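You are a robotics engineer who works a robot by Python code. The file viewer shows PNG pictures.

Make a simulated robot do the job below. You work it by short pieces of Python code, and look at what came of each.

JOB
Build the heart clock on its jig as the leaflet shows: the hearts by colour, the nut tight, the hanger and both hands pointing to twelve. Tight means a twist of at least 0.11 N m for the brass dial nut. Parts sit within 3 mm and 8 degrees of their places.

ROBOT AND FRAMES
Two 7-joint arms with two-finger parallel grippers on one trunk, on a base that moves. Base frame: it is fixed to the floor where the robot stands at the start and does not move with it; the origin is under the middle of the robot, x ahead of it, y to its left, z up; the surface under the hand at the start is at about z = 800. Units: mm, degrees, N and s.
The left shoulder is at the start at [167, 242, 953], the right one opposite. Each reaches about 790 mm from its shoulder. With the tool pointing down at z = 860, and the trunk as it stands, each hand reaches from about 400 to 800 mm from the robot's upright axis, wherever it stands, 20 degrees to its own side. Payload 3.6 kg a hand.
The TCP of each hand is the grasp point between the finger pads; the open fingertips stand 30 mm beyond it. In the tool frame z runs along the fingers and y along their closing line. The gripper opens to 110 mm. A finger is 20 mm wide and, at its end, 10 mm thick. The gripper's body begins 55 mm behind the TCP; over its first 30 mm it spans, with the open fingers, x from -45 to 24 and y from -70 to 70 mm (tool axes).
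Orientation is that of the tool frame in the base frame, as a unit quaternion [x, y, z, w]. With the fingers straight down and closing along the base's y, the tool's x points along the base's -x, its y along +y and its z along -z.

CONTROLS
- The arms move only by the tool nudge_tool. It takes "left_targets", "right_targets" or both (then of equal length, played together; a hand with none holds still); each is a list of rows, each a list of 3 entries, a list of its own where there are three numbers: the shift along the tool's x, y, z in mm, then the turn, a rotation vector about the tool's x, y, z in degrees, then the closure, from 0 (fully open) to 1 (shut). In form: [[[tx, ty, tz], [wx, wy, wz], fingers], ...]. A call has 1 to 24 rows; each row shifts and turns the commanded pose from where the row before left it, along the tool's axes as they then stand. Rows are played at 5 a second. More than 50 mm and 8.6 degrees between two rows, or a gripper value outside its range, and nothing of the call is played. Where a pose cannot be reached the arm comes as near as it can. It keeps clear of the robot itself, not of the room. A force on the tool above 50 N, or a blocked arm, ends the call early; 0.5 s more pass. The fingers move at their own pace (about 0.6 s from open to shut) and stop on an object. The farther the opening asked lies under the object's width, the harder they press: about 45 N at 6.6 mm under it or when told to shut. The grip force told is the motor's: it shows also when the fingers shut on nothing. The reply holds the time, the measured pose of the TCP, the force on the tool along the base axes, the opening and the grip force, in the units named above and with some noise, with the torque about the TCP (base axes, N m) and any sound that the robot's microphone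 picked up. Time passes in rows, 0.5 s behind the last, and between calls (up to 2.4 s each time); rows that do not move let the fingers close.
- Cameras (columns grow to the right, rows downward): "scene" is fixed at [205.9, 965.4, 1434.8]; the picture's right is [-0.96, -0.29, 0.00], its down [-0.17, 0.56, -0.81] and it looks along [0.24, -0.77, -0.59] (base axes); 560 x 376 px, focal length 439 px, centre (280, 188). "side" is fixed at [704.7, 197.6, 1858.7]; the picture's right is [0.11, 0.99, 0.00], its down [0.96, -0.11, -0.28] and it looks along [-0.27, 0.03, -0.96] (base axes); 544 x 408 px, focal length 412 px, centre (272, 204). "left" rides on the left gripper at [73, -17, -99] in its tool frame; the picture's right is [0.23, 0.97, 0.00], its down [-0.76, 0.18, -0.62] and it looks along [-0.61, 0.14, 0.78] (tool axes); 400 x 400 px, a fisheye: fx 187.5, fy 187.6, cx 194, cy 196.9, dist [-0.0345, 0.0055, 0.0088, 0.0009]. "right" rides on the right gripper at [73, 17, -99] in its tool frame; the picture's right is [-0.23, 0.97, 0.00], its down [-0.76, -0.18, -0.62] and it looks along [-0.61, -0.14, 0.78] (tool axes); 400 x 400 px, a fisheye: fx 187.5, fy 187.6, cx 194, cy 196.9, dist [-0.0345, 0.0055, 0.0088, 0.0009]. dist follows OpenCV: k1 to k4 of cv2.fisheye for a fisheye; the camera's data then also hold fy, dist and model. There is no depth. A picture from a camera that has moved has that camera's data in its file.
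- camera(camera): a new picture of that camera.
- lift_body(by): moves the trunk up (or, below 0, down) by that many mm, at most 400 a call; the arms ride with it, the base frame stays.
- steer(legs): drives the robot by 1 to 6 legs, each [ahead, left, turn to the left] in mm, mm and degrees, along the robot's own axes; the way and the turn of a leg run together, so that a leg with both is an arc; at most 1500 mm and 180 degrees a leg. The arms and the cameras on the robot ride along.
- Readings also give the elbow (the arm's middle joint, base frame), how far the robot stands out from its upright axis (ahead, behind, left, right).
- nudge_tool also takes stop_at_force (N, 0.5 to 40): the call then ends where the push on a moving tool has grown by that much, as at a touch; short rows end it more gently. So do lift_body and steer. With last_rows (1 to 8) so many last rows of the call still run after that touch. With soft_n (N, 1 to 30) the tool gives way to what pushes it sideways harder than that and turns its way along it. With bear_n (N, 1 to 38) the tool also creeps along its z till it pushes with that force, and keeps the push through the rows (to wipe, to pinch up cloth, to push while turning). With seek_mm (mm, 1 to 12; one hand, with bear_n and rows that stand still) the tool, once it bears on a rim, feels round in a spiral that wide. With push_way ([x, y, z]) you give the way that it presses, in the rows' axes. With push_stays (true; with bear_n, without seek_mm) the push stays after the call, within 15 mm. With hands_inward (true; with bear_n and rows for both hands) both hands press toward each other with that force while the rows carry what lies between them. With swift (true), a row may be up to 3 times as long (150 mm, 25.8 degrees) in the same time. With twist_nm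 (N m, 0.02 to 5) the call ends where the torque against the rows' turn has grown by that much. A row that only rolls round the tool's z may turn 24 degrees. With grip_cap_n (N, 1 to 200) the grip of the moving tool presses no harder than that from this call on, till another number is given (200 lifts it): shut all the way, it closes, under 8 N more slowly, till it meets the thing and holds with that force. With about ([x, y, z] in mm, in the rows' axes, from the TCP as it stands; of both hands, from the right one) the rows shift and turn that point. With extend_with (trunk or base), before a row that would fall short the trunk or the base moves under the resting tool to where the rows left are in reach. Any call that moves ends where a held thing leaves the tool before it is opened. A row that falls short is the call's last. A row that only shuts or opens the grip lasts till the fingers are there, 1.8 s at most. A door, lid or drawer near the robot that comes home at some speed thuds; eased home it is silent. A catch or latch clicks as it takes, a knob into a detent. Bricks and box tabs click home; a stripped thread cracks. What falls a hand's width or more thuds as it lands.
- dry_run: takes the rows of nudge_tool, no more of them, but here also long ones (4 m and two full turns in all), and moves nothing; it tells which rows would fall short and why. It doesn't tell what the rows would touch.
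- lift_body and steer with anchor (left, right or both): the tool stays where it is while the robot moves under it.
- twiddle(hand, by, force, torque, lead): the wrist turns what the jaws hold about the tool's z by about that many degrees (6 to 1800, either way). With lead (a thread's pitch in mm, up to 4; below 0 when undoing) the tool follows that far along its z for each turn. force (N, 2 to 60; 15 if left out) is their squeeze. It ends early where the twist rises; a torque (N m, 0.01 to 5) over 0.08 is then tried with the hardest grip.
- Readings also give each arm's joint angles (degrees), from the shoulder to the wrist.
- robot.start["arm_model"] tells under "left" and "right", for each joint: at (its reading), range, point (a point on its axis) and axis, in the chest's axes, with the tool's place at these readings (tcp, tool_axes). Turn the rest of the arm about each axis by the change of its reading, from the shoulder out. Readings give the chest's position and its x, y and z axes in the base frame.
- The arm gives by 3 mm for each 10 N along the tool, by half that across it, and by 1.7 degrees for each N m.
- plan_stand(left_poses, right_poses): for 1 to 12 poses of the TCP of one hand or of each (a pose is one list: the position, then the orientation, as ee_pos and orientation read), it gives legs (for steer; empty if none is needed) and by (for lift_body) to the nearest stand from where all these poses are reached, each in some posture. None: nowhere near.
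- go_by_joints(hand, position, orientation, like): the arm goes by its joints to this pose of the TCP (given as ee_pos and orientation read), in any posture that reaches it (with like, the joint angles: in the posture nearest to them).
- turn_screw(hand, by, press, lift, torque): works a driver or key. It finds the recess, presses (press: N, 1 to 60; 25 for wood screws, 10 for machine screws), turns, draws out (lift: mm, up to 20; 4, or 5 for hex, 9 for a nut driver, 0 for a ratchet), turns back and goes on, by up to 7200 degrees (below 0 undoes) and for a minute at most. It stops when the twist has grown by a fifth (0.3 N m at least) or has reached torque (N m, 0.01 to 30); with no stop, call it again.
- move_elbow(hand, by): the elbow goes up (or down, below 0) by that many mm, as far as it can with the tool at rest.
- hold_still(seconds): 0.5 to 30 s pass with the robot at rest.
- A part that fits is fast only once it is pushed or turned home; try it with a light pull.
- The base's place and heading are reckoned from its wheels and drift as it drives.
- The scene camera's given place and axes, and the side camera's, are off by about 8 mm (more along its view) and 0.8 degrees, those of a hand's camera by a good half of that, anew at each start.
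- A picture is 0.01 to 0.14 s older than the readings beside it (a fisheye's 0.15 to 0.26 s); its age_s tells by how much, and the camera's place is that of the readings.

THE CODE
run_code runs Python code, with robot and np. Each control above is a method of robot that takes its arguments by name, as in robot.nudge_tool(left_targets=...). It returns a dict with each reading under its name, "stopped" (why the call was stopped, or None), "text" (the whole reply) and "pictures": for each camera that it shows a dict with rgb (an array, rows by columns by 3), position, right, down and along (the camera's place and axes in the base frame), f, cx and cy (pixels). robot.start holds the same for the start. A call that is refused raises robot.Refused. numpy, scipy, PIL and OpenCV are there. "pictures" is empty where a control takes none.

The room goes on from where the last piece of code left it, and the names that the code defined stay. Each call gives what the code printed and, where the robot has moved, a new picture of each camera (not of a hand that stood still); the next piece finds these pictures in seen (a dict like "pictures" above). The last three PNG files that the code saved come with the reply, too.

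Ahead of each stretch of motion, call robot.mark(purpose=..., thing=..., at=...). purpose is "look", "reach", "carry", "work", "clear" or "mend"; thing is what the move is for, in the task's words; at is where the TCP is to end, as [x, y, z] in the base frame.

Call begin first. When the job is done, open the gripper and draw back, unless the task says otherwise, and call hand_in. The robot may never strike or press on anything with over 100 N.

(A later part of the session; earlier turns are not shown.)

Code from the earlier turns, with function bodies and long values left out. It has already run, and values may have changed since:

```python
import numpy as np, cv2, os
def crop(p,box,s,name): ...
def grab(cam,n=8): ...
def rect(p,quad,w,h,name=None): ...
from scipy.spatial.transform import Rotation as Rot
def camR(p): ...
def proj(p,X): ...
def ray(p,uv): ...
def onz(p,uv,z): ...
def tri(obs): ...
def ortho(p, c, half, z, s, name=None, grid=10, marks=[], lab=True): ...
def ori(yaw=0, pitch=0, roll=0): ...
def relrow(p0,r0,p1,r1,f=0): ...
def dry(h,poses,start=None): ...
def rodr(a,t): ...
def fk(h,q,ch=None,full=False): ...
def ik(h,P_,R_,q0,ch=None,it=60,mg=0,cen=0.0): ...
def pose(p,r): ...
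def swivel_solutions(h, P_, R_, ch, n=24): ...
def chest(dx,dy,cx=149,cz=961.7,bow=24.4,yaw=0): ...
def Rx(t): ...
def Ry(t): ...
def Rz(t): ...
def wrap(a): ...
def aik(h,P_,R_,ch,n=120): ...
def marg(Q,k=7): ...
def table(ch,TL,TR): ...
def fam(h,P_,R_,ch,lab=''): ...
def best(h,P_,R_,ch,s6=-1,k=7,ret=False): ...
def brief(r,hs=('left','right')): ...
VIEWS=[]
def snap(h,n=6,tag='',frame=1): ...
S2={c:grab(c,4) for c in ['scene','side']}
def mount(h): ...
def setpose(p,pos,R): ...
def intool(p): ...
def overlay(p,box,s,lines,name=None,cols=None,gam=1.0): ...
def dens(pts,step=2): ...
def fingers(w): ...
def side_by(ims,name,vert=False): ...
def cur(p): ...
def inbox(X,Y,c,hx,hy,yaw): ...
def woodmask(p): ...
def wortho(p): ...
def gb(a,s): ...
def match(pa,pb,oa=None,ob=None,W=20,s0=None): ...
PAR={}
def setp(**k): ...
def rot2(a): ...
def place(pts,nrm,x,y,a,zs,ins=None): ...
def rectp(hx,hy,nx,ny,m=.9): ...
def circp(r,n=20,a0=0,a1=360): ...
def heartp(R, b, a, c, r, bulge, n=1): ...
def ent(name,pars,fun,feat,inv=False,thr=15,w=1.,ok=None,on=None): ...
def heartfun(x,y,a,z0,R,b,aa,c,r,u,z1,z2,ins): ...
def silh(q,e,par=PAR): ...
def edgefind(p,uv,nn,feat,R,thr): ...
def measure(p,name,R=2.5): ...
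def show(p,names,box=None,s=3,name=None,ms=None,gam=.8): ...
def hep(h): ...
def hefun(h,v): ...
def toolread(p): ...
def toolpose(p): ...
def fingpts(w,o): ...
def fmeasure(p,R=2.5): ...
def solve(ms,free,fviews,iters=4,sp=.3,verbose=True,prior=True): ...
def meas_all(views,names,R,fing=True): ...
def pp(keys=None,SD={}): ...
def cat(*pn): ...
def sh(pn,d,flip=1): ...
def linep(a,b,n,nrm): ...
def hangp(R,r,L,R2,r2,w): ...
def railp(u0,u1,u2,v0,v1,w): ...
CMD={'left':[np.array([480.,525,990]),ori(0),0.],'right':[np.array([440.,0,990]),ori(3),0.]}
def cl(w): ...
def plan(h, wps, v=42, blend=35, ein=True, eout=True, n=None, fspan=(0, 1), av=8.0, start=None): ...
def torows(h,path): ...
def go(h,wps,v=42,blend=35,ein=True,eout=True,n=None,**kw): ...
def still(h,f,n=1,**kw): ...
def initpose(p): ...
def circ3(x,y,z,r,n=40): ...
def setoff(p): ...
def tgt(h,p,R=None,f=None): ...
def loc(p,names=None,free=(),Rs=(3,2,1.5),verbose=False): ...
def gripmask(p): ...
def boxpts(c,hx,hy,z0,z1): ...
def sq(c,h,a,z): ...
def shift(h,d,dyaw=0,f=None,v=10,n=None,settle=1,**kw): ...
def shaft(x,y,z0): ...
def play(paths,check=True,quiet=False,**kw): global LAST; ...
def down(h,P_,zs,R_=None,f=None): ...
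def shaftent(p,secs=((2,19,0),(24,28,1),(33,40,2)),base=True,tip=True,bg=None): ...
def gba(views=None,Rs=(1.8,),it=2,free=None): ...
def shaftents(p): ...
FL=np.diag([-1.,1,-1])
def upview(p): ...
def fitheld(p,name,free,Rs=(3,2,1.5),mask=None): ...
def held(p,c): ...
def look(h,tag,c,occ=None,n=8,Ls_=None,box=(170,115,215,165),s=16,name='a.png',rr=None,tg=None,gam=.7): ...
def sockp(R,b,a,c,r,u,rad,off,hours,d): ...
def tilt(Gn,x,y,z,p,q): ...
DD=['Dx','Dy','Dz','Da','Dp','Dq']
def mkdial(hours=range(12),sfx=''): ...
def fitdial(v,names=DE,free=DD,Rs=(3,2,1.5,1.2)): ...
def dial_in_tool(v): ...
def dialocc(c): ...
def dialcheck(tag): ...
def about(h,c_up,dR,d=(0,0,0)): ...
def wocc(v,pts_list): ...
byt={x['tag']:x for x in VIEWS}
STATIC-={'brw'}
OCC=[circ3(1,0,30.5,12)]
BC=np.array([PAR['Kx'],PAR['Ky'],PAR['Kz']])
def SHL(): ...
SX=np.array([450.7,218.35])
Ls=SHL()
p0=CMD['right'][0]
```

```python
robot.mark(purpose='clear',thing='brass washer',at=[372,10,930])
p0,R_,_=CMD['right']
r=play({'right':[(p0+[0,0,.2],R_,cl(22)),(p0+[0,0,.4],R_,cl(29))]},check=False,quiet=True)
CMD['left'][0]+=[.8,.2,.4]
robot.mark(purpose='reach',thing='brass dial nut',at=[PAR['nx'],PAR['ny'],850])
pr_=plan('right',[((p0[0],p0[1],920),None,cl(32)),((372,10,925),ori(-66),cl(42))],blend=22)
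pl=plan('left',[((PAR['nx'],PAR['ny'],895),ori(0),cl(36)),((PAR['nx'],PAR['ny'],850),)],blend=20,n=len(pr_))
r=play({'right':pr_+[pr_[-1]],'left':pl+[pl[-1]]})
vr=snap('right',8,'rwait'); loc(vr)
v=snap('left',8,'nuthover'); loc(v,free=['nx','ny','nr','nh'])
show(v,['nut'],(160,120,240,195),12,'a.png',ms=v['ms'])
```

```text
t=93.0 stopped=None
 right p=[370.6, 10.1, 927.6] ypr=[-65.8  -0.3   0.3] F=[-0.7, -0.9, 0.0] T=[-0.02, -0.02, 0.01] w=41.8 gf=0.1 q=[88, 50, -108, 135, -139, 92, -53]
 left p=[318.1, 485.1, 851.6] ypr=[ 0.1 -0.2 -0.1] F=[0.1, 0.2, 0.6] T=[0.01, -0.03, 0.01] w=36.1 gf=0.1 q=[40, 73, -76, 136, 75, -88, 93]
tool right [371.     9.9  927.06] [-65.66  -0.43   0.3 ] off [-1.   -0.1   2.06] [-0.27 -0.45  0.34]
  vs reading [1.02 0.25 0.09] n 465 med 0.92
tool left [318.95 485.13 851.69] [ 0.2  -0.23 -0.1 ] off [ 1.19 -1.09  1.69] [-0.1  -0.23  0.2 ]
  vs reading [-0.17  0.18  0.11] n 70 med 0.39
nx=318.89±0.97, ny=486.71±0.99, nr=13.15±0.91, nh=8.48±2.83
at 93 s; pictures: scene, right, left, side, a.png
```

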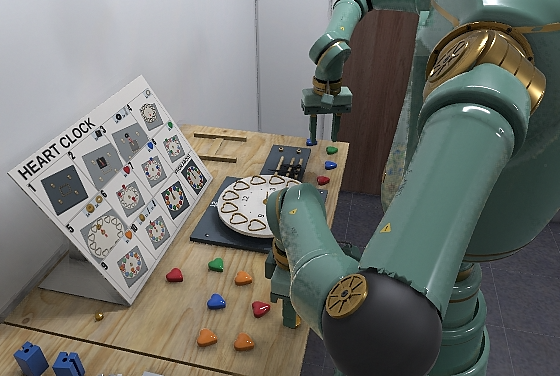

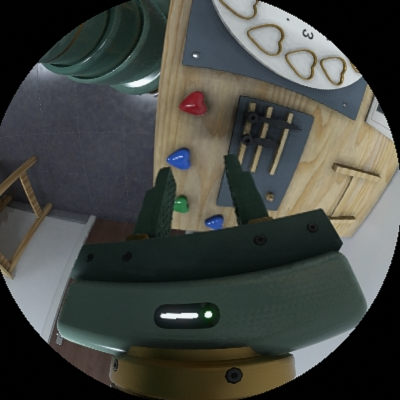

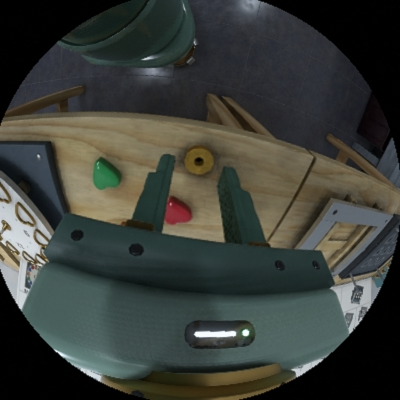

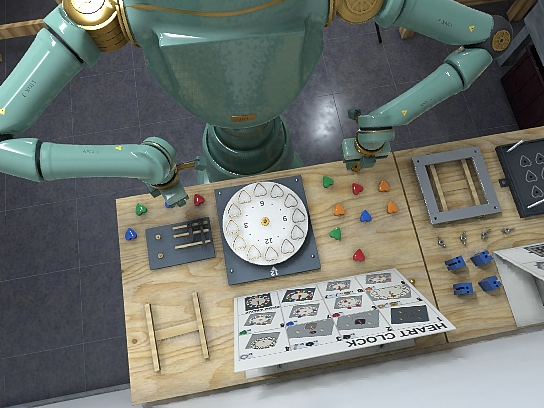

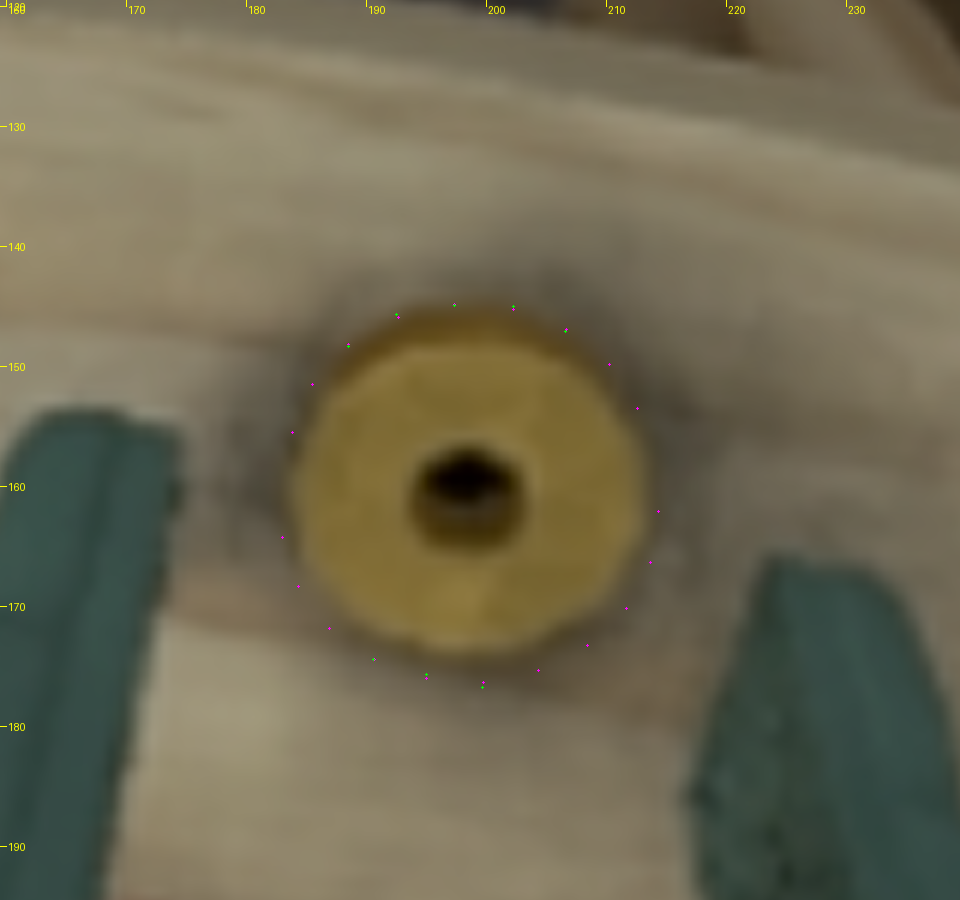

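```python
setp(nx=(318.3,5),ny=(486.3,5),nr=(12,1),nh=(7,3),ni=(4,1))
ent('nut',['nx','ny','nr','nh','zt'],lambda x,y,r,h,z0:place(*circp(r,24),x,y,0,[z0,z0+h]),[.8,.2,-1.1],thr=10,w=.8)
ent('nuth',['nx','ny','ni','nh','zt'],lambda x,y,r,h,z0:place(*circp(r,14),x,y,0,[z0+h]),[-.6,-.4,0],thr=15,w=.8)
ent('nutt',['nx','ny','nr','nh','zt'],lambda x,y,r,h,z0:place(*circp(r,24),x,y,0,[z0+h]),[.5,.5,0],thr=10,w=.8)
vv=[v,byt['hov'] if byt['hov']['cam']=='left' else VIEWS[4],byt['nutwait'],VIEWS[6],VIEWS[7]]
for R in (2,1.3):
    ms=meas_all(vv,['nut','nuth'],R,False)+meas_all([v],['nutt'],R,False); SD=solve(ms,['nx','ny','nr','nh','ni'],[],3)
pp(['nx','ny','nr','nh','ni'],SD)
side_by([show(v,['nut','nuth','nutt'],(175,138,222,182),16,ms=ms),show(VIEWS[6],['nut','nuth'],(282,309,305,332),30,ms=ms)],'a.png')
```

```text
cost 26 n 209 medres 0.13
cost 25 n 211 medres 0.12
nx=317.86±0.12, ny=486.27±0.09, nr=11.88±0.09, nh=7.43±0.31, ni=4.00±0.11
at 93 s; pictures: a.png
```

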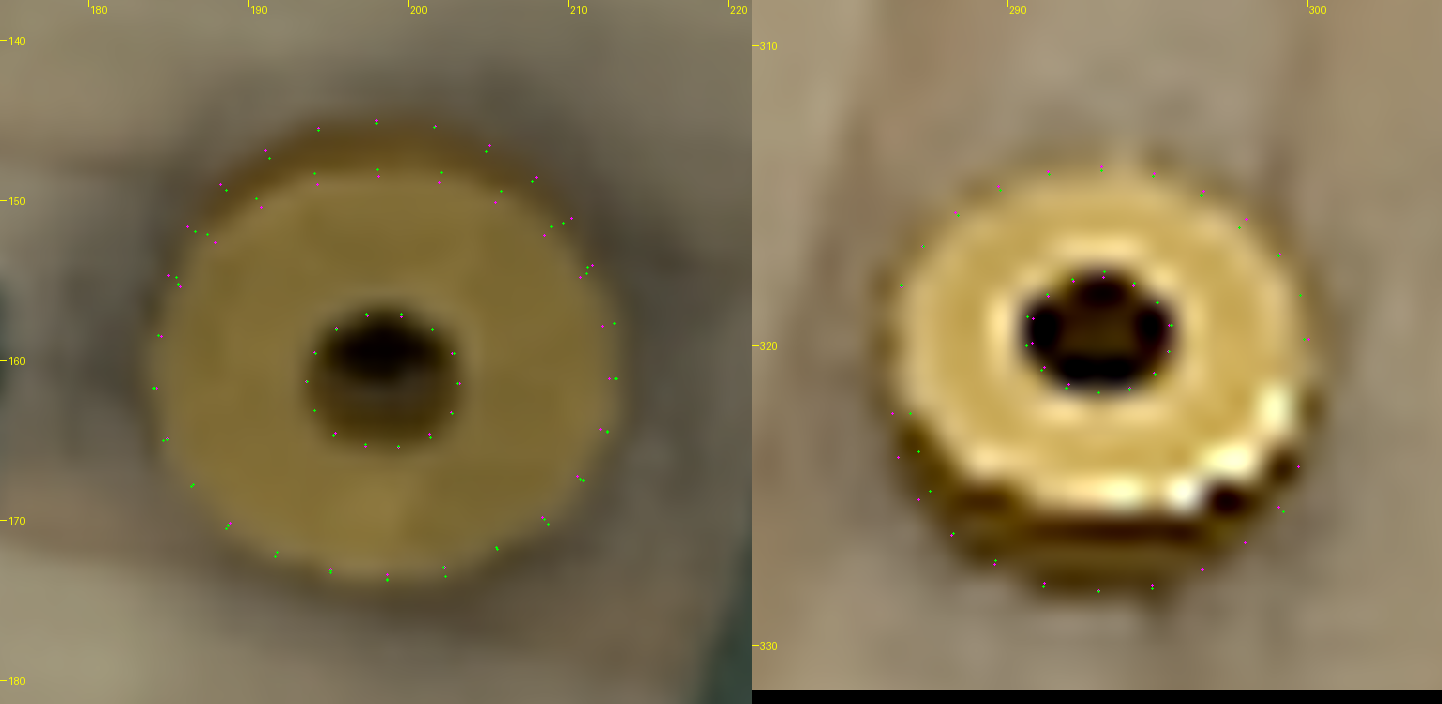

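```python
CMD['left'][0]+=[.9,-.4,.9]; STATIC|={'nuth'}
robot.mark(purpose='reach',thing='brass dial nut',at=[PAR['nx'],PAR['ny'],832.6])
p0=np.array([PAR['nx'],PAR['ny'],0])
r=play({'left':down('left',p0,[846,840,836,833.5,832.7,832.7],None,cl(32))},stop_at_force=3)
v=snap('left',8,'nutlow'); loc(v); print(toolpose(v)[0]-p0)
```

```text
t=94.7 stopped=None
 left p=[317.7, 485.7, 832.1] ypr=[ 0.1 -0.2 -0.1] F=[-0.5, 0.3, 0.0] T=[0.02, 0.01, -0.02] w=32.4 gf=0.0 q=[38, 72, -77, 133, 72, -86, 91]
tool left [318.63 486.2  832.73] [ 0.18 -0.24 -0.05] off [ 0.77 -0.07  0.03] [-0.05 -0.24  0.18]
  vs reading [0.55 1.05 0.29] n 78 med 0.43
[ 7.65682032e-01 -7.37725611e-02  8.32729278e+02]
at 95 s; pictures: scene, left, side
```

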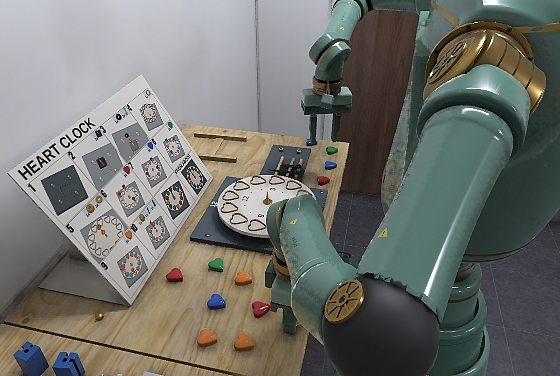

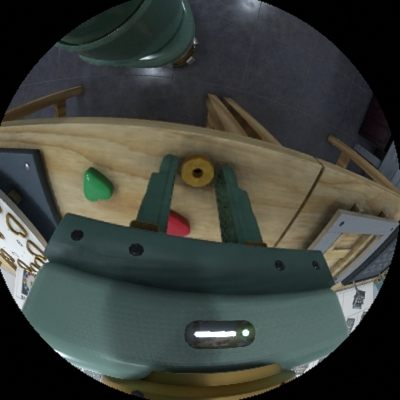

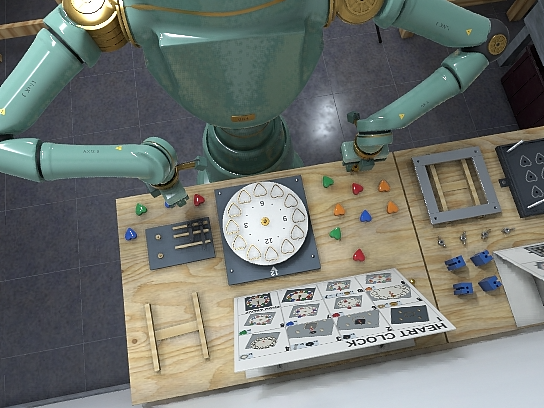

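```python
p0,R_,_=CMD['left']
r=play({'left':[(p0+[-.5,0,0],R_,cl(27)),(p0+[-.5,0,0],R_,1.),(p0+[-.5,0,0],R_,1.)]},check=False,grip_cap_n=22)
vg=snap('left',8,'nutgrip'); loc(vg,free=['nx','ny']); tp,tr=toolpose(vg); vg['off']=True
NC=FL@tr.inv().apply(np.array([PAR['nx'],PAR['ny'],PAR['zt']+PAR['nh']])-tp); print('nut top in tool',NC)
STATIC-={'nut','nuth'}
robot.mark(purpose='carry',thing='brass dial nut',at=[SX[0],SX[1],880])
p0=CMD['left'][0]; T=SX-rot2(3)@NC[:2]
pth=plan('left',[((p0[0],p0[1],912),),((T[0],T[1],912),ori(3)),((T[0],T[1],905),)],blend=[40,5])
r=play({'left':pth+[pth[-1]]})
OCC=[np.vstack([circ3(0,0,z,13) for z in (25,33)])]
v,w=look('left','nutabove',NC,OCC,rr=[4,12.2],box=(170,135,230,195),s=12)
setp(Kx=NC[0],Ky=NC[1],Kz=(NC[2],.3),Kr=(12.1,.5),Ki=(4,.5))
ent('heldnut',['Kx','Ky','Kz','Kr'],lambda x,y,z,r:place(*cat(circp(r,12,-50,50),circp(r,12,130,230)),x,y,0,[z-7.4,z]),[0,0,-1],thr=20)
q,m=fitheld(v,'heldnut',['Kx','Ky','Kr'],Rs=(2,1.5))
```

```text
t=96.0 stopped=None
 left p=[317.3, 485.8, 832.4] ypr=[ 0.1 -0.1 -0.1] F=[0.1, 0.5, -0.5] T=[-0.02, 0.02, 0.0] w=24.0 gf=20.8 q=[38, 72, -77, 133, 72, -86, 91]
tool left [317.83 485.96 832.63] [ 0.16 -0.15 -0.06] off [ 0.47 -0.32 -0.07] [-0.06 -0.15  0.16]
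  vs reading [ 0.18  0.72 -0.1 ] n 66 med 0.38
nx=318.58±0.23, ny=485.93±0.29
nut top in tool [ 6.79316743e-01 -7.37284664e-03 -2.57784728e+01]
t=98.4 stopped=None
 left p=[450.7, 218.4, 906.0] ypr=[ 3.  -0.2 -0.2] F=[0.6, -0.4, 0.6] T=[0.01, 0.05, 0.01] w=24.0 gf=21.5 q=[66, 17, -80, 104, 102, -118, 125]
tool left [450.4  221.13 909.43] [ 3.01 -0.25 -0.02] off [0.38 2.81 4.43] [-0.01 -0.25  0.01]
  vs reading [-0.95  2.54  3.44] n 1046 med 0.59
held [451.19 221.16 883.66] err [0.49 2.81]
Kx=0.77±0.13, Ky=0.13±0.23, Kr=11.93±0.11
at 98 s; pictures: scene, left, side, a.png
```

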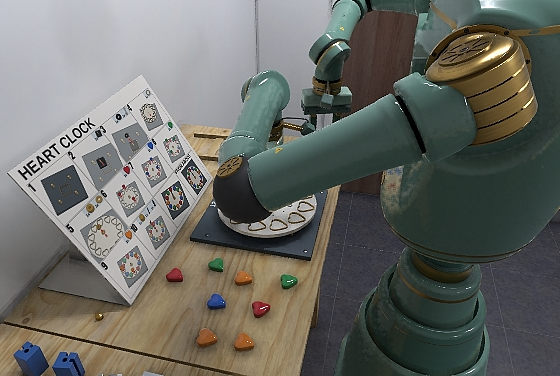

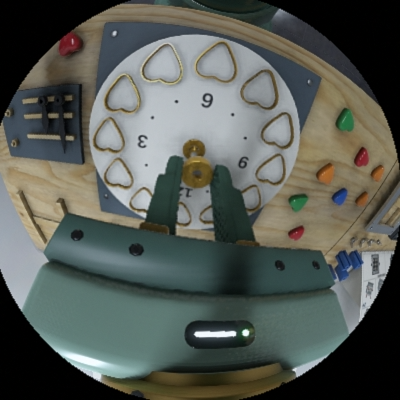

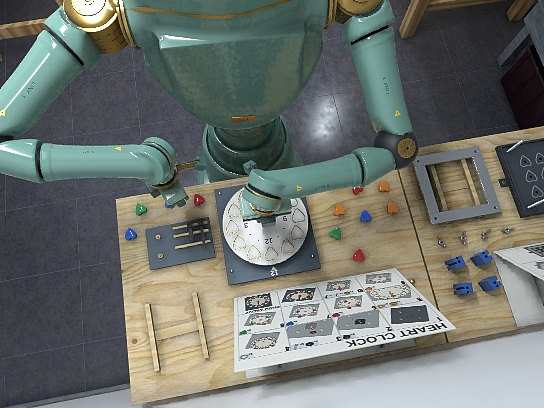

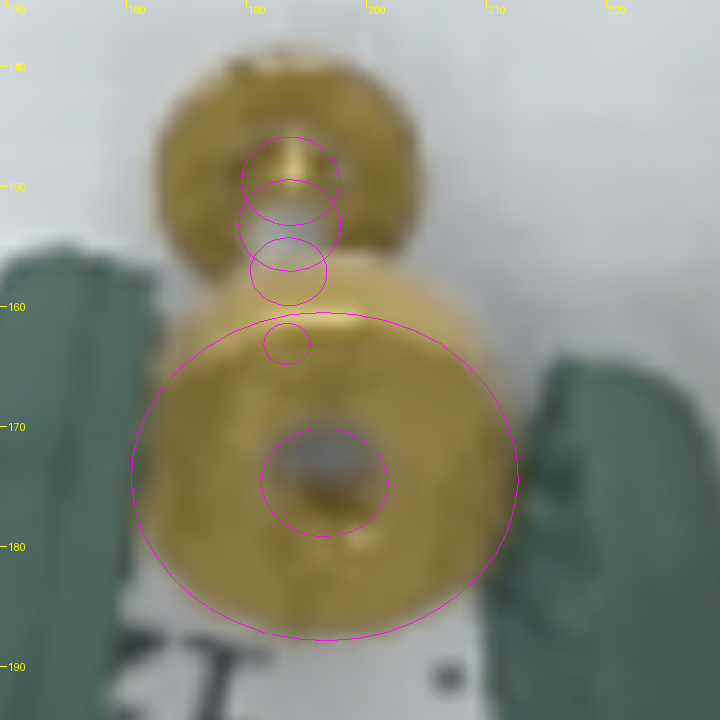

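```python
v['off']=True
LAST=robot.hold_still(seconds=0.5); brief(LAST,['left'])
NC=np.array([PAR['Kx'],PAR['Ky'],NC[2]])
v,w=look('left','nutabove2',NC,OCC,rr=[4,12.2],box=(170,135,230,195),s=12)
```

```text
t=98.9 stopped=None
 left p=[450.7, 218.6, 906.0] ypr=[ 2.9 -0.2 -0.3] F=[0.6, -0.4, -0.9] T=[-0.02, -0.02, 0.0] w=24.0 gf=21.3 q=[66, 17, -80, 104, 101, -118, 125]
tool left [451.1  218.86 906.66] [ 3.02 -0.34 -0.33] off [1.08 0.54 1.66] [-0.31 -0.36  0.02]
  vs reading [-0.82 -0.44  0.76] n 1053 med 0.63
held [452.02 218.89 880.88] err [1.32 0.54]
at 99 s; pictures: scene, side, a.png
```

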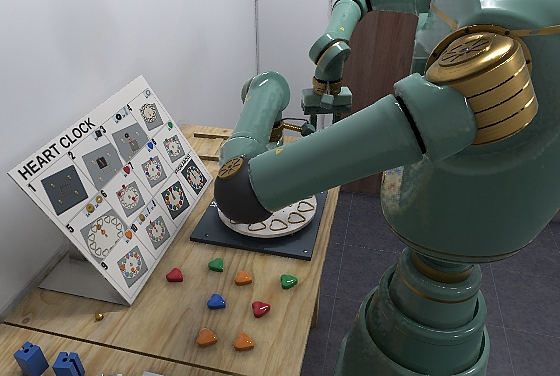

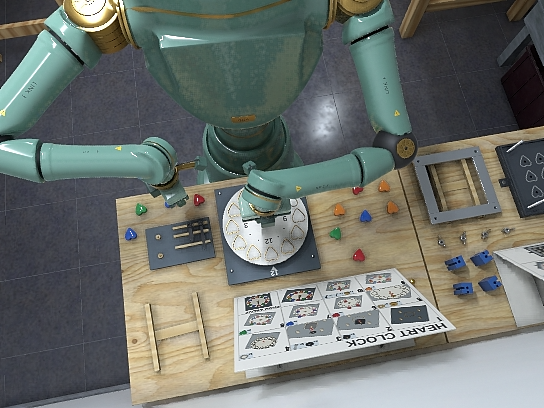

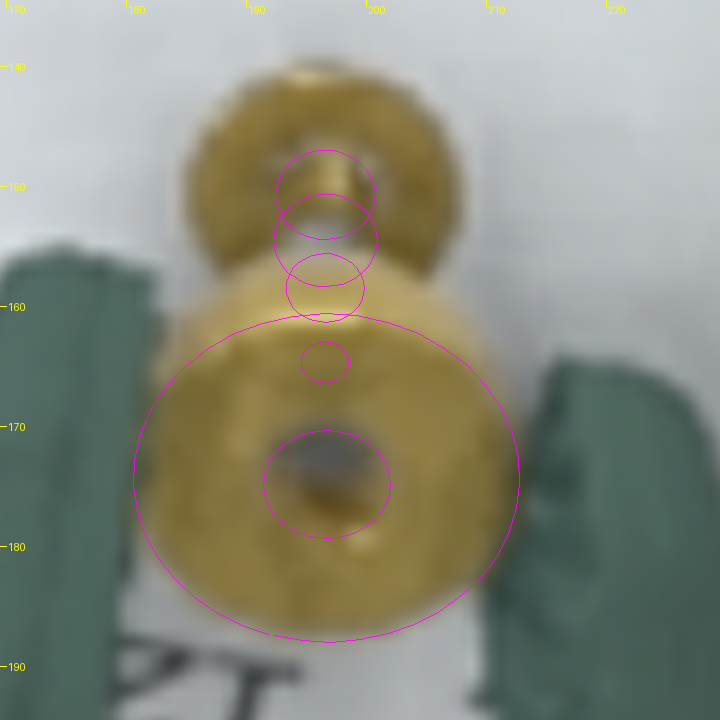

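```python
p1,R1=about('left',NC,Rot.from_euler('xy',[.15,.2],degrees=True),(-.8,-.25,0))
r=play({'left':down('left',p1,[903,898,894,891,890,890],R1)},stop_at_force=2)
v,w=look('left','nutpin',NC,OCC,rr=[4,12.2],box=(170,140,230,195),s=12)
```

```text
t=100.4 stopped=None
 left p=[450.5, 219.7, 890.7] ypr=[ 3.3 -0.1 -0. ] F=[0.0, -0.6, -0.3] T=[-0.01, 0.0, 0.03] w=24.0 gf=21.2 q=[64, 17, -81, 102, 99, -117, 123]
tool left [450.76 218.7  891.95] [ 3.33 -0.19  0.01] off [1.45 0.7  1.95] [-0.13 -0.39  0.33]
  vs reading [-0.48 -0.64  0.9 ] n 1006 med 0.62
held [451.61 218.89 866.17] err [0.91 0.54]
at 100 s; pictures: scene, left, side, a.png
```

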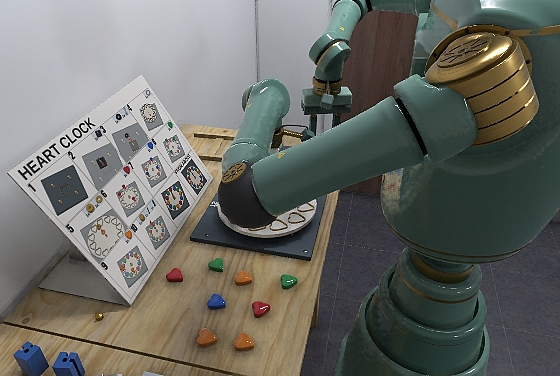

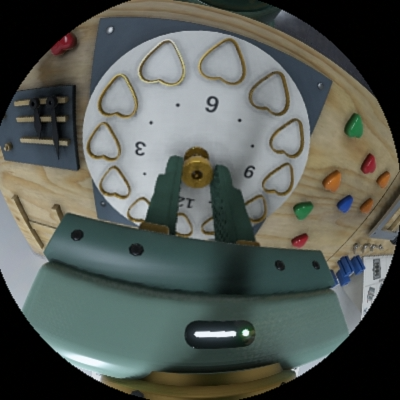

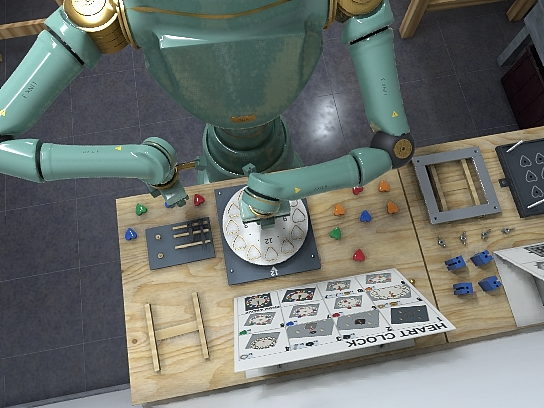

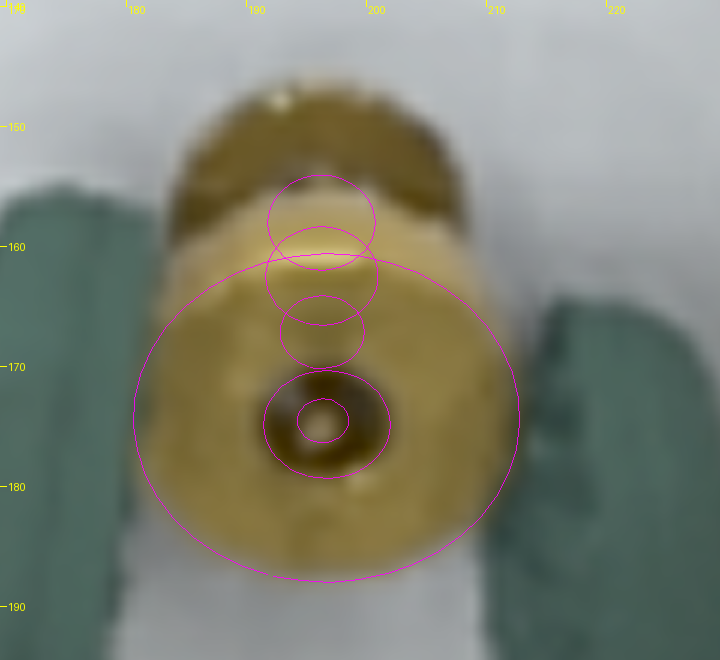

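```python
CMD['left'][0]+=[1.2,.5,1.6]
p0=CMD['left'][0]+[-.7,-.45,0]
r=play({'left':down('left',p0,[890.5,888.5,886,883.5,882,880.8,879.6,878.4,877.2,876,874.8])},stop_at_force=3)
v,w=look('left','nutthread',NC,OCC,rr=[4,12.2],box=(170,145,230,200),s=12)
```

```text
t=103.3 stopped=stopped in row 11 (left hand): the force on the tool changed by as much as was asked; the commanded pose now lies on the row's line, as far along as the tool got
 left p=[449.1, 219.3, 878.6] ypr=[ 3.3 -0.2 -0. ] F=[0.3, 0.0, 1.7] T=[0.06, 0.02, -0.02] w=24.0 gf=21.0 q=[63, 17, -81, 101, 96, -115, 122]
tool left [450.11 217.98 877.38] [ 3.32 -0.13  0.13] off [ 0.3  -0.08 -1.22] [-0.01 -0.32  0.32]
  vs reading [-0.01 -1.5  -0.95] n 954 med 0.68
held [450.93 218.21 851.61] err [ 0.23 -0.14]
at 103 s; pictures: scene, left, side, a.png
```

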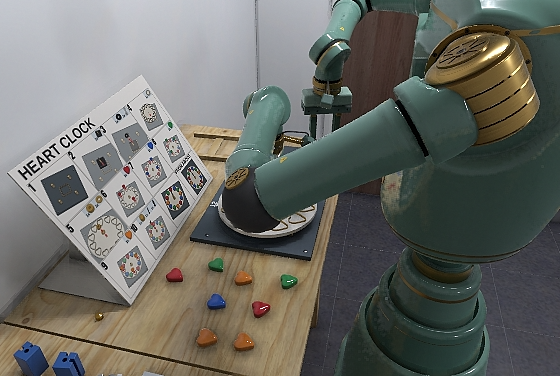

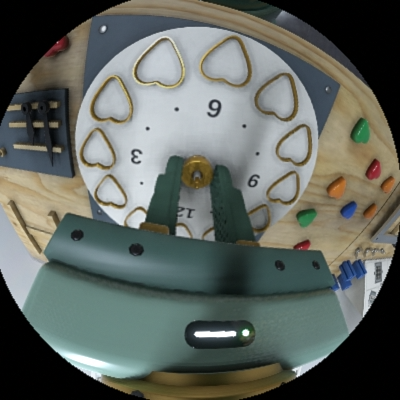

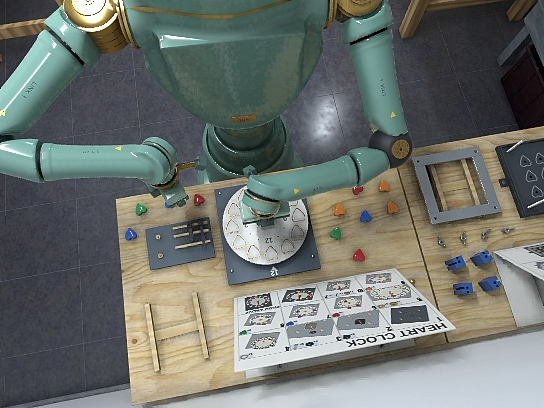

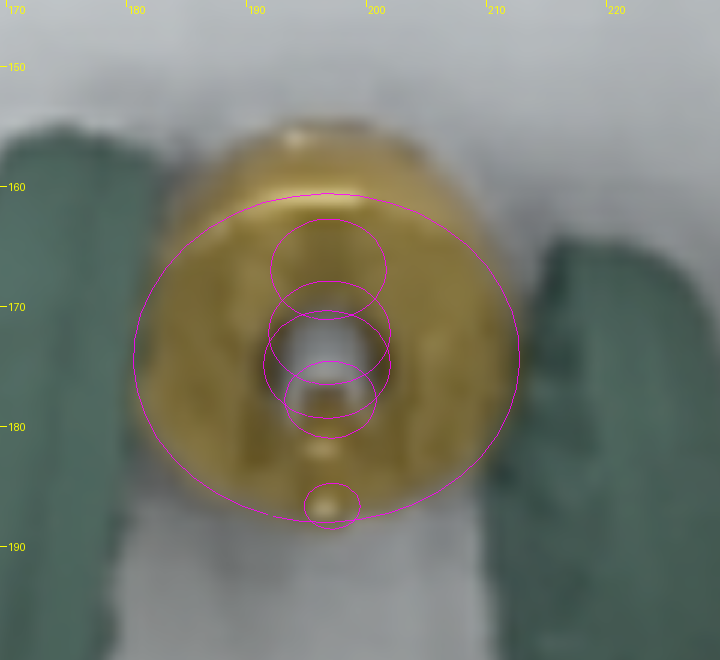

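```python
robot.mark(purpose='work',thing='brass dial nut',at=[450.7,218.3,874])
r=robot.twiddle(hand='left',by=360,force=15,torque=0.15,lead=1.0); LAST=r; brief(r,['left']); print([l for l in r['text'].split('\n') if not l.startswith(('left_','right_','time_s','trunk','robot x','stands','chest'))])
CMD['left']=[np.array(r['left_ee_pos']),Rot.from_quat(r['left_orientation']),cl(r['left_grip_width'])]
setp(Nx=(450.7,.3),Ny=(218.35,.3),Nz=(850.6,4),Nr=(12.0,.3))
ent('nutj',['Nx','Ny','Nz','Nr'],lambda x,y,z,r:place(*circp(r,36),x,y,0,[z-7.4,z]),[0,0,-1],thr=25)
def nutlook(tag):
    v=snap('left',8,tag); loc(v,free=['Dx','Dy','Da']); v['off']=True
    overlay(cur(v),(170,145,230,200),12,Ls+[circ3(*SX,z,12.1) for z in (PAR['Nz'],PAR['Nz']-7.4)],'a.png',gam=.7); return v
v=nutlook('nut1')
```

```text
t=120.9 stopped=None
 left p=[450.3, 219.4, 877.7] ypr=[-177.     0.3    0. ] F=[0.0, 0.3, 0.8] T=[0.0, 0.02, -0.01] w=38.5 gf=0.0 q=[68, 17, -88, 101, 97, -108, -60]
['fingers rolled: 360.0', 'strokes: 3']
tool left [451.54 218.35 877.  ] [-1.7691e+02  2.2000e-01  4.0000e-02] off [ 1.24 -1.05 -0.7 ] [-0.03  0.12  0.11]
  vs reading [ 0.17 -0.64 -0.39] n 896 med 0.63
Dx=450.55±0.10, Dy=218.34±0.14, Da=3.60±0.04
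at 121 s; pictures: scene, left, side, a.png
```

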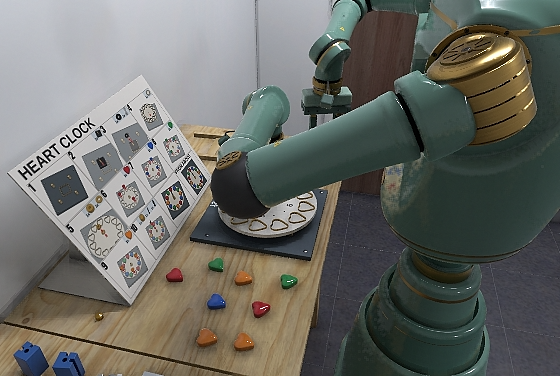

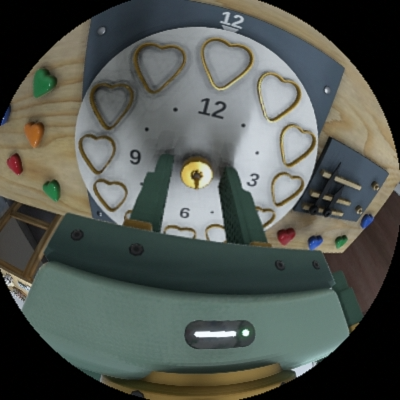

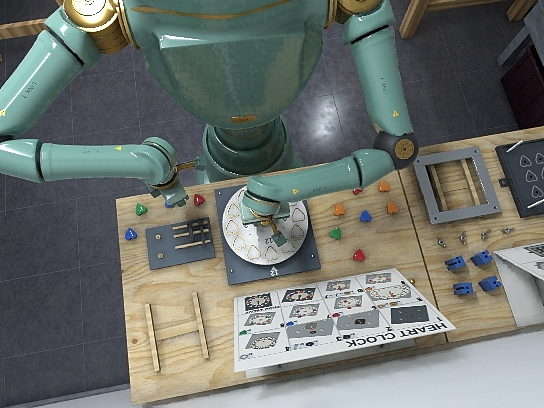

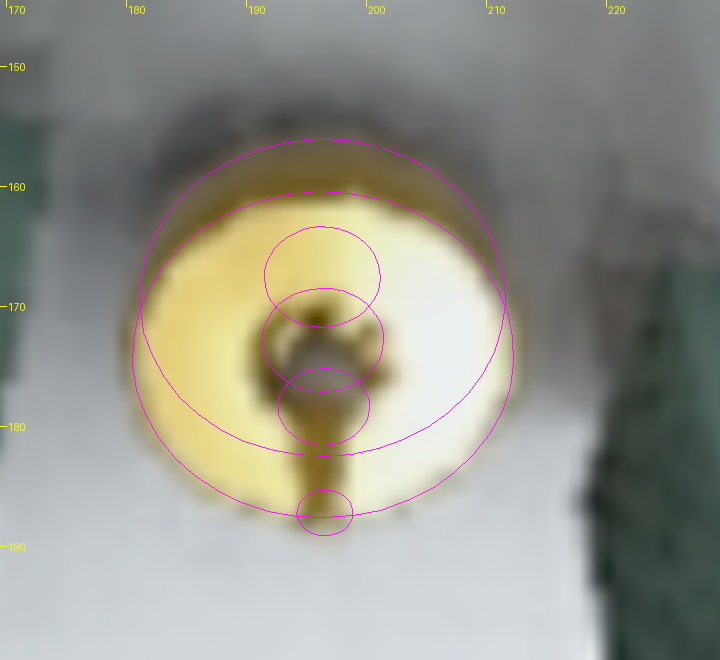

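```python
r=robot.twiddle(hand='left',by=1260,force=15,torque=0.15,lead=0.85); LAST=r; brief(r,['left']); print([l for l in r['text'].split('\n') if not l.startswith(('left_','right_','time_s','trunk','robot x','stands','chest'))])
CMD['left']=[np.array(r['left_ee_pos']),Rot.from_quat(r['left_orientation']),cl(r['left_grip_width'])]
PAR['Nz']=848.3; v=nutlook('nut2')
```

```text
t=197.4 stopped=the twist at the wrist rose to the torque asked for
 left p=[450.7, 218.9, 876.6] ypr=[-1.716e+02  0.000e+00 -1.000e-01] F=[0.6, 0.4, -0.8] T=[0.0, 0.03, 0.02] w=37.6 gf=0.0 q=[80, 16, -101, 101, 99, -93, -56]
['fingers rolled: 1109.0', 'strokes: 9', 'stopped: the twist at the wrist rose to the torque asked for']
tool left [450.43 218.15 875.9 ] [-1.7152e+02 -4.0000e-02  1.0000e-02] off [-0.27 -0.75 -0.7 ] [-0.13  0.03  0.11]
  vs reading [-0.13 -0.62 -0.36] n 843 med 0.59
Dx=450.55±0.11, Dy=219.10±0.15, Da=4.47±0.04
at 197 s; pictures: scene, left, side, a.png
```

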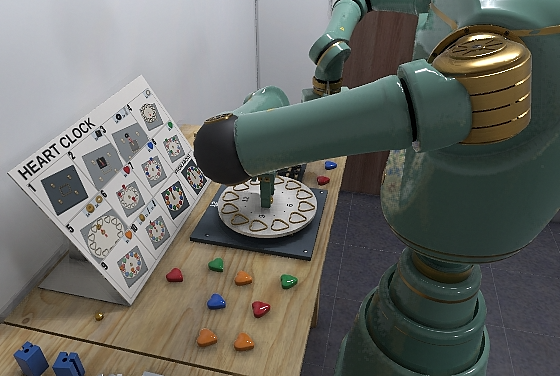

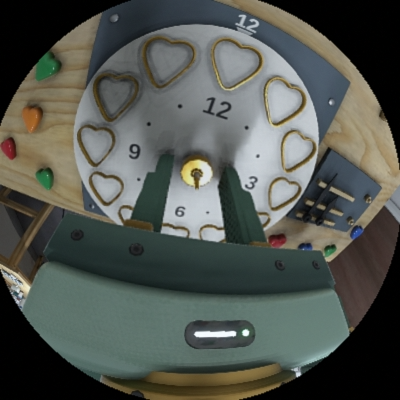

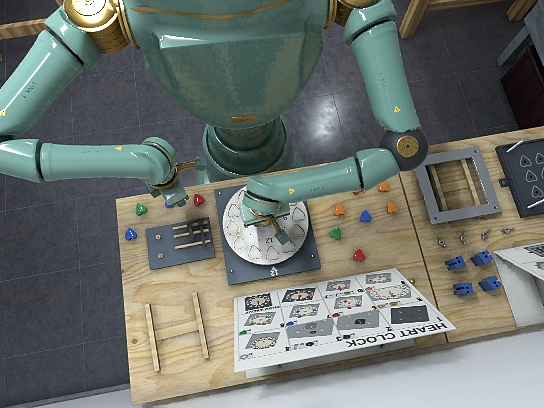

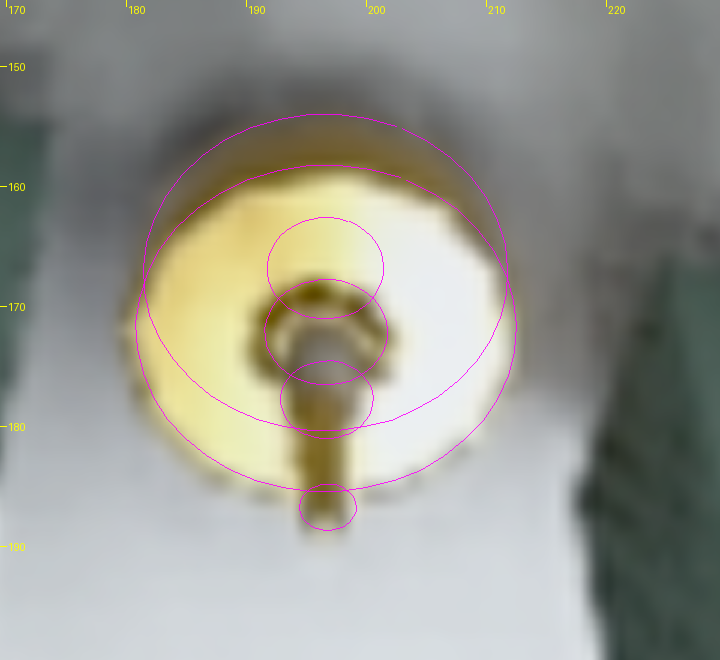

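```python
def fixed(c,n=4):
    p=grab(c,n); p.update(pose=VIEWS[6 if c=='scene' else 7]['pose'],cam=c,id=-1); return p
keep={k:PAR[k] for k in DD}
sd=fixed('side'); sc=fixed('scene')
for p in (sd,sc):
    fitdial(p,['Dso','Dsi','De'],['Dx','Dy','Da'],Rs=(1.5,1.2)); PAR.update(keep)
ms=fitdial(v,['Dso','Dsi','De'],['Dx','Dy','Da','Dz'],Rs=(1.5,1.2)); PAR.update(keep)
side_by([show(sc,['Dso','De'],(210,165,325,245),8),ortho(cur(sd),(460,219),135,839.5,3,None,0,marks=[np.array([[340,212.7],[600,227.2]])])],'a.png')
show(v,STATIC,(0,0,400,250),3.5,'b.png',ms=v['ms'])
```

```text
Dx=450.16±0.48, Dy=218.97±0.35, Da=4.41±0.32
med 0.44
Dx=450.62±0.25, Dy=219.03±0.26, Da=4.53±0.18
med 0.13
Dx=450.57±0.05, Dy=219.10±0.05, Da=4.47±0.03, Dz=839.69±0.07
med 0.55
at 197 s; pictures: a.png, b.png
```

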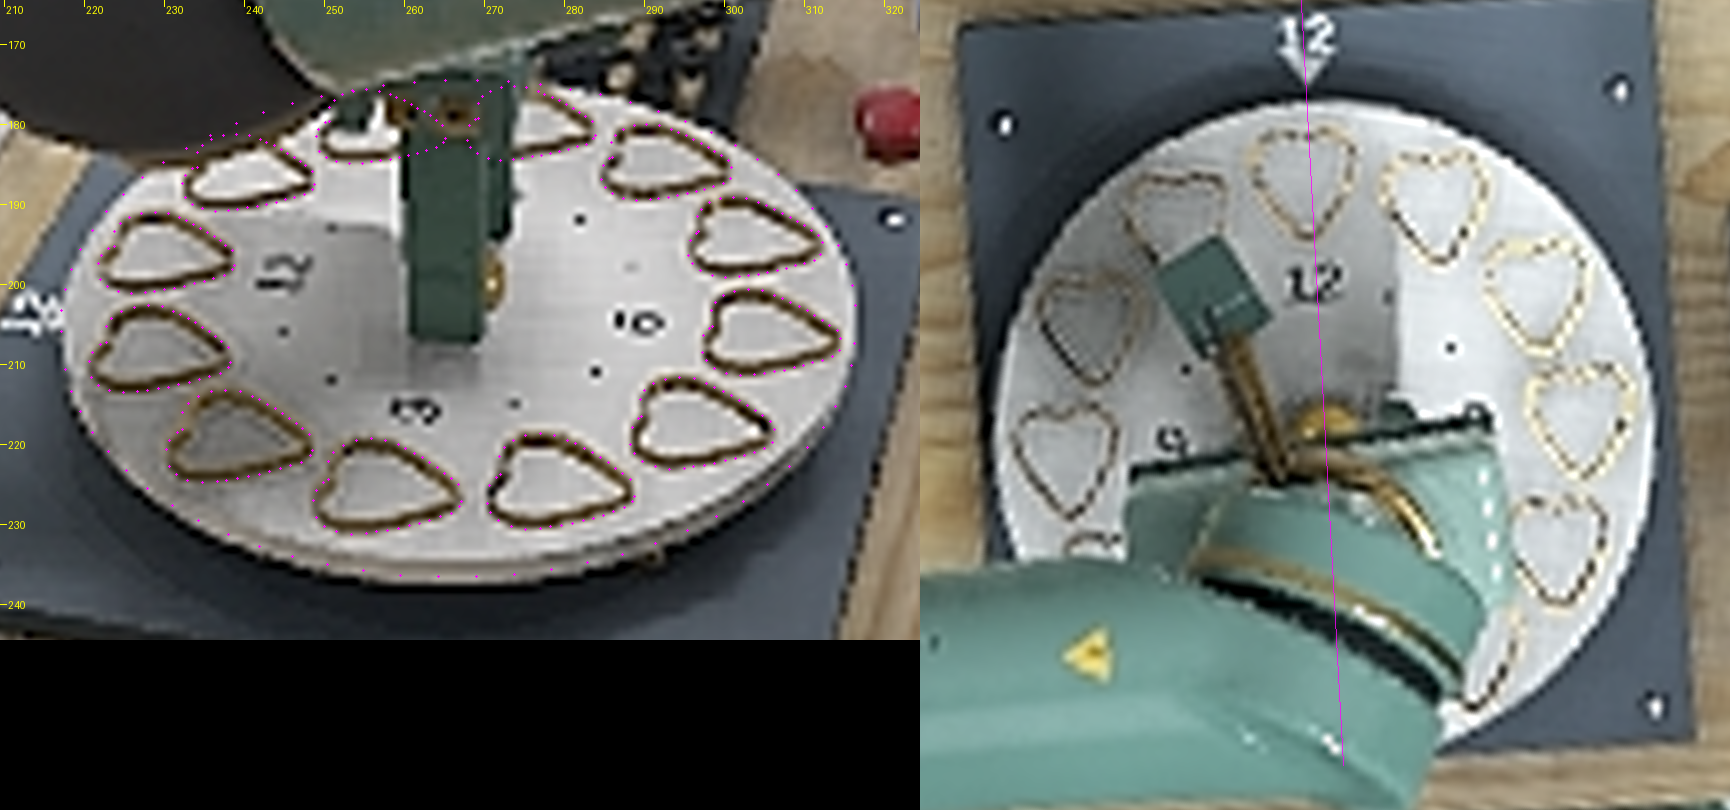

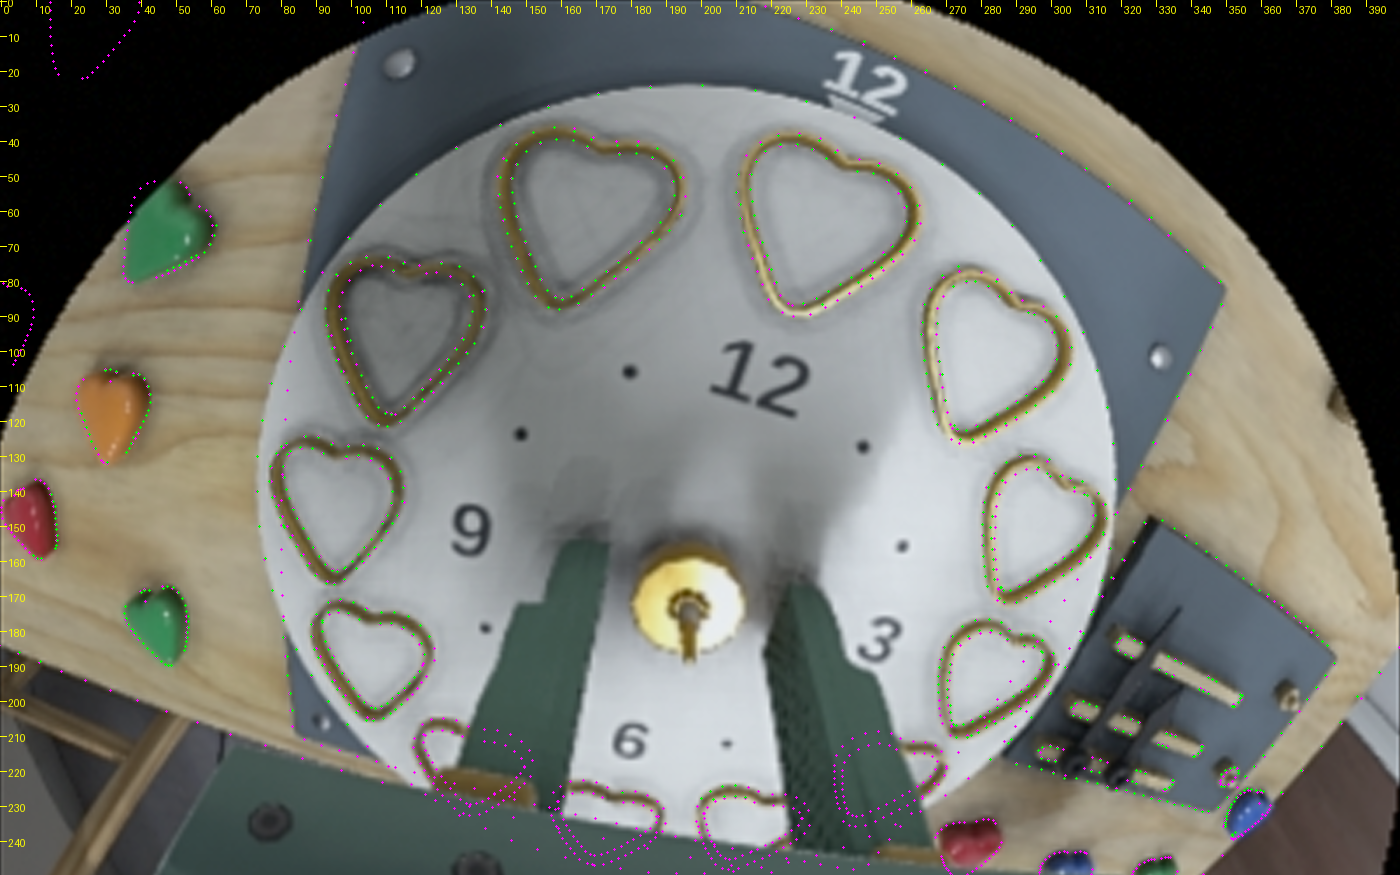

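```python
sc0,sd0=cur(VIEWS[6]),cur(VIEWS[7])
LF=[]
for a,b in [((7.0,172.7),(455.5,327.9)),((141.1,73.9),(234.1,372.1)),((212.3,177.5),(234.1,298.1)),((130.5,304.5),(393.5,267.5))]:
    X,res=tri([(sc0,a),(sd0,b)]); LF.append(X); print(X.round(1),res)
LF=np.array(LF)
# cap
cv_=[VIEWS[4],VIEWS[8],VIEWS[10],VIEWS[6],VIEWS[7],VIEWS[0]]
ims=[]
for p in cv_:
    u,w_=proj(cur(p),[643,574,806]); ims.append(overlay(cur(p),(int(u)-12,int(w_)-12,int(u)+12,int(w_)+12),13,[circ3(643,574,z,6) for z in (799.5,811)],gam=.7))
side_by(ims,'a.png')
def gbox(tp,tr,c,h): return [tp+tr.apply(dens(x)) for x in ([[c[0]+a*h[0],c[1]+b*h[1],z] for a,b in [(1,1),(1,-1),(-1,-1),(-1,1),(1,1)]] for z in (c[2]-h[2],c[2]+h[2]))]
tp,tr=toolpose(VIEWS[4])
Lg=gbox(tp,tr,(-10.5,0,-70),(34.5,70,15))+gbox(tp,tr,(-10.5,0,-110),(34.5,70,25))+[tp+tr.apply([73,-17,-99])]
tp2,tr2=toolpose(byt['hangway']); 
for c in ('scene','side'): S2[c].update(pose=VIEWS[6 if c=='scene' else 7]['pose'])
tp3,tr3=toolpose(VIEWS[5]); Lg3=gbox(tp3,tr3,(-10.5,0,-70),(34.5,70,15))+gbox(tp3,tr3,(-10.5,0,-110),(34.5,70,25))+[tp3+tr3.apply([73,17,-99])]
side_by([overlay(cur(S2['scene']),(125,150,205,290),6,Lg),overlay(cur(S2['side']),(365,135,450,225),8,Lg),overlay(cur(S2['scene']),(270,20,350,135),7,Lg3)],'b.png')
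```

```text
[ 754.5  544.9 1062.5] [array([-0.1, -0. ]), array([-0.1, -0. ])]
[ 778.8  125.3 1063.5] [array([-0.4,  0. ]), array([-0.3, -0.4])]
[629.9 118.1 805. ] [array([-0.2,  0. ]), array([-0.1, -0.1])]
[605.1 534.3 803. ] [array([ 0.5, -0.1]), array([0.2, 0.2])]
at 197 s; pictures: a.png, b.png
```

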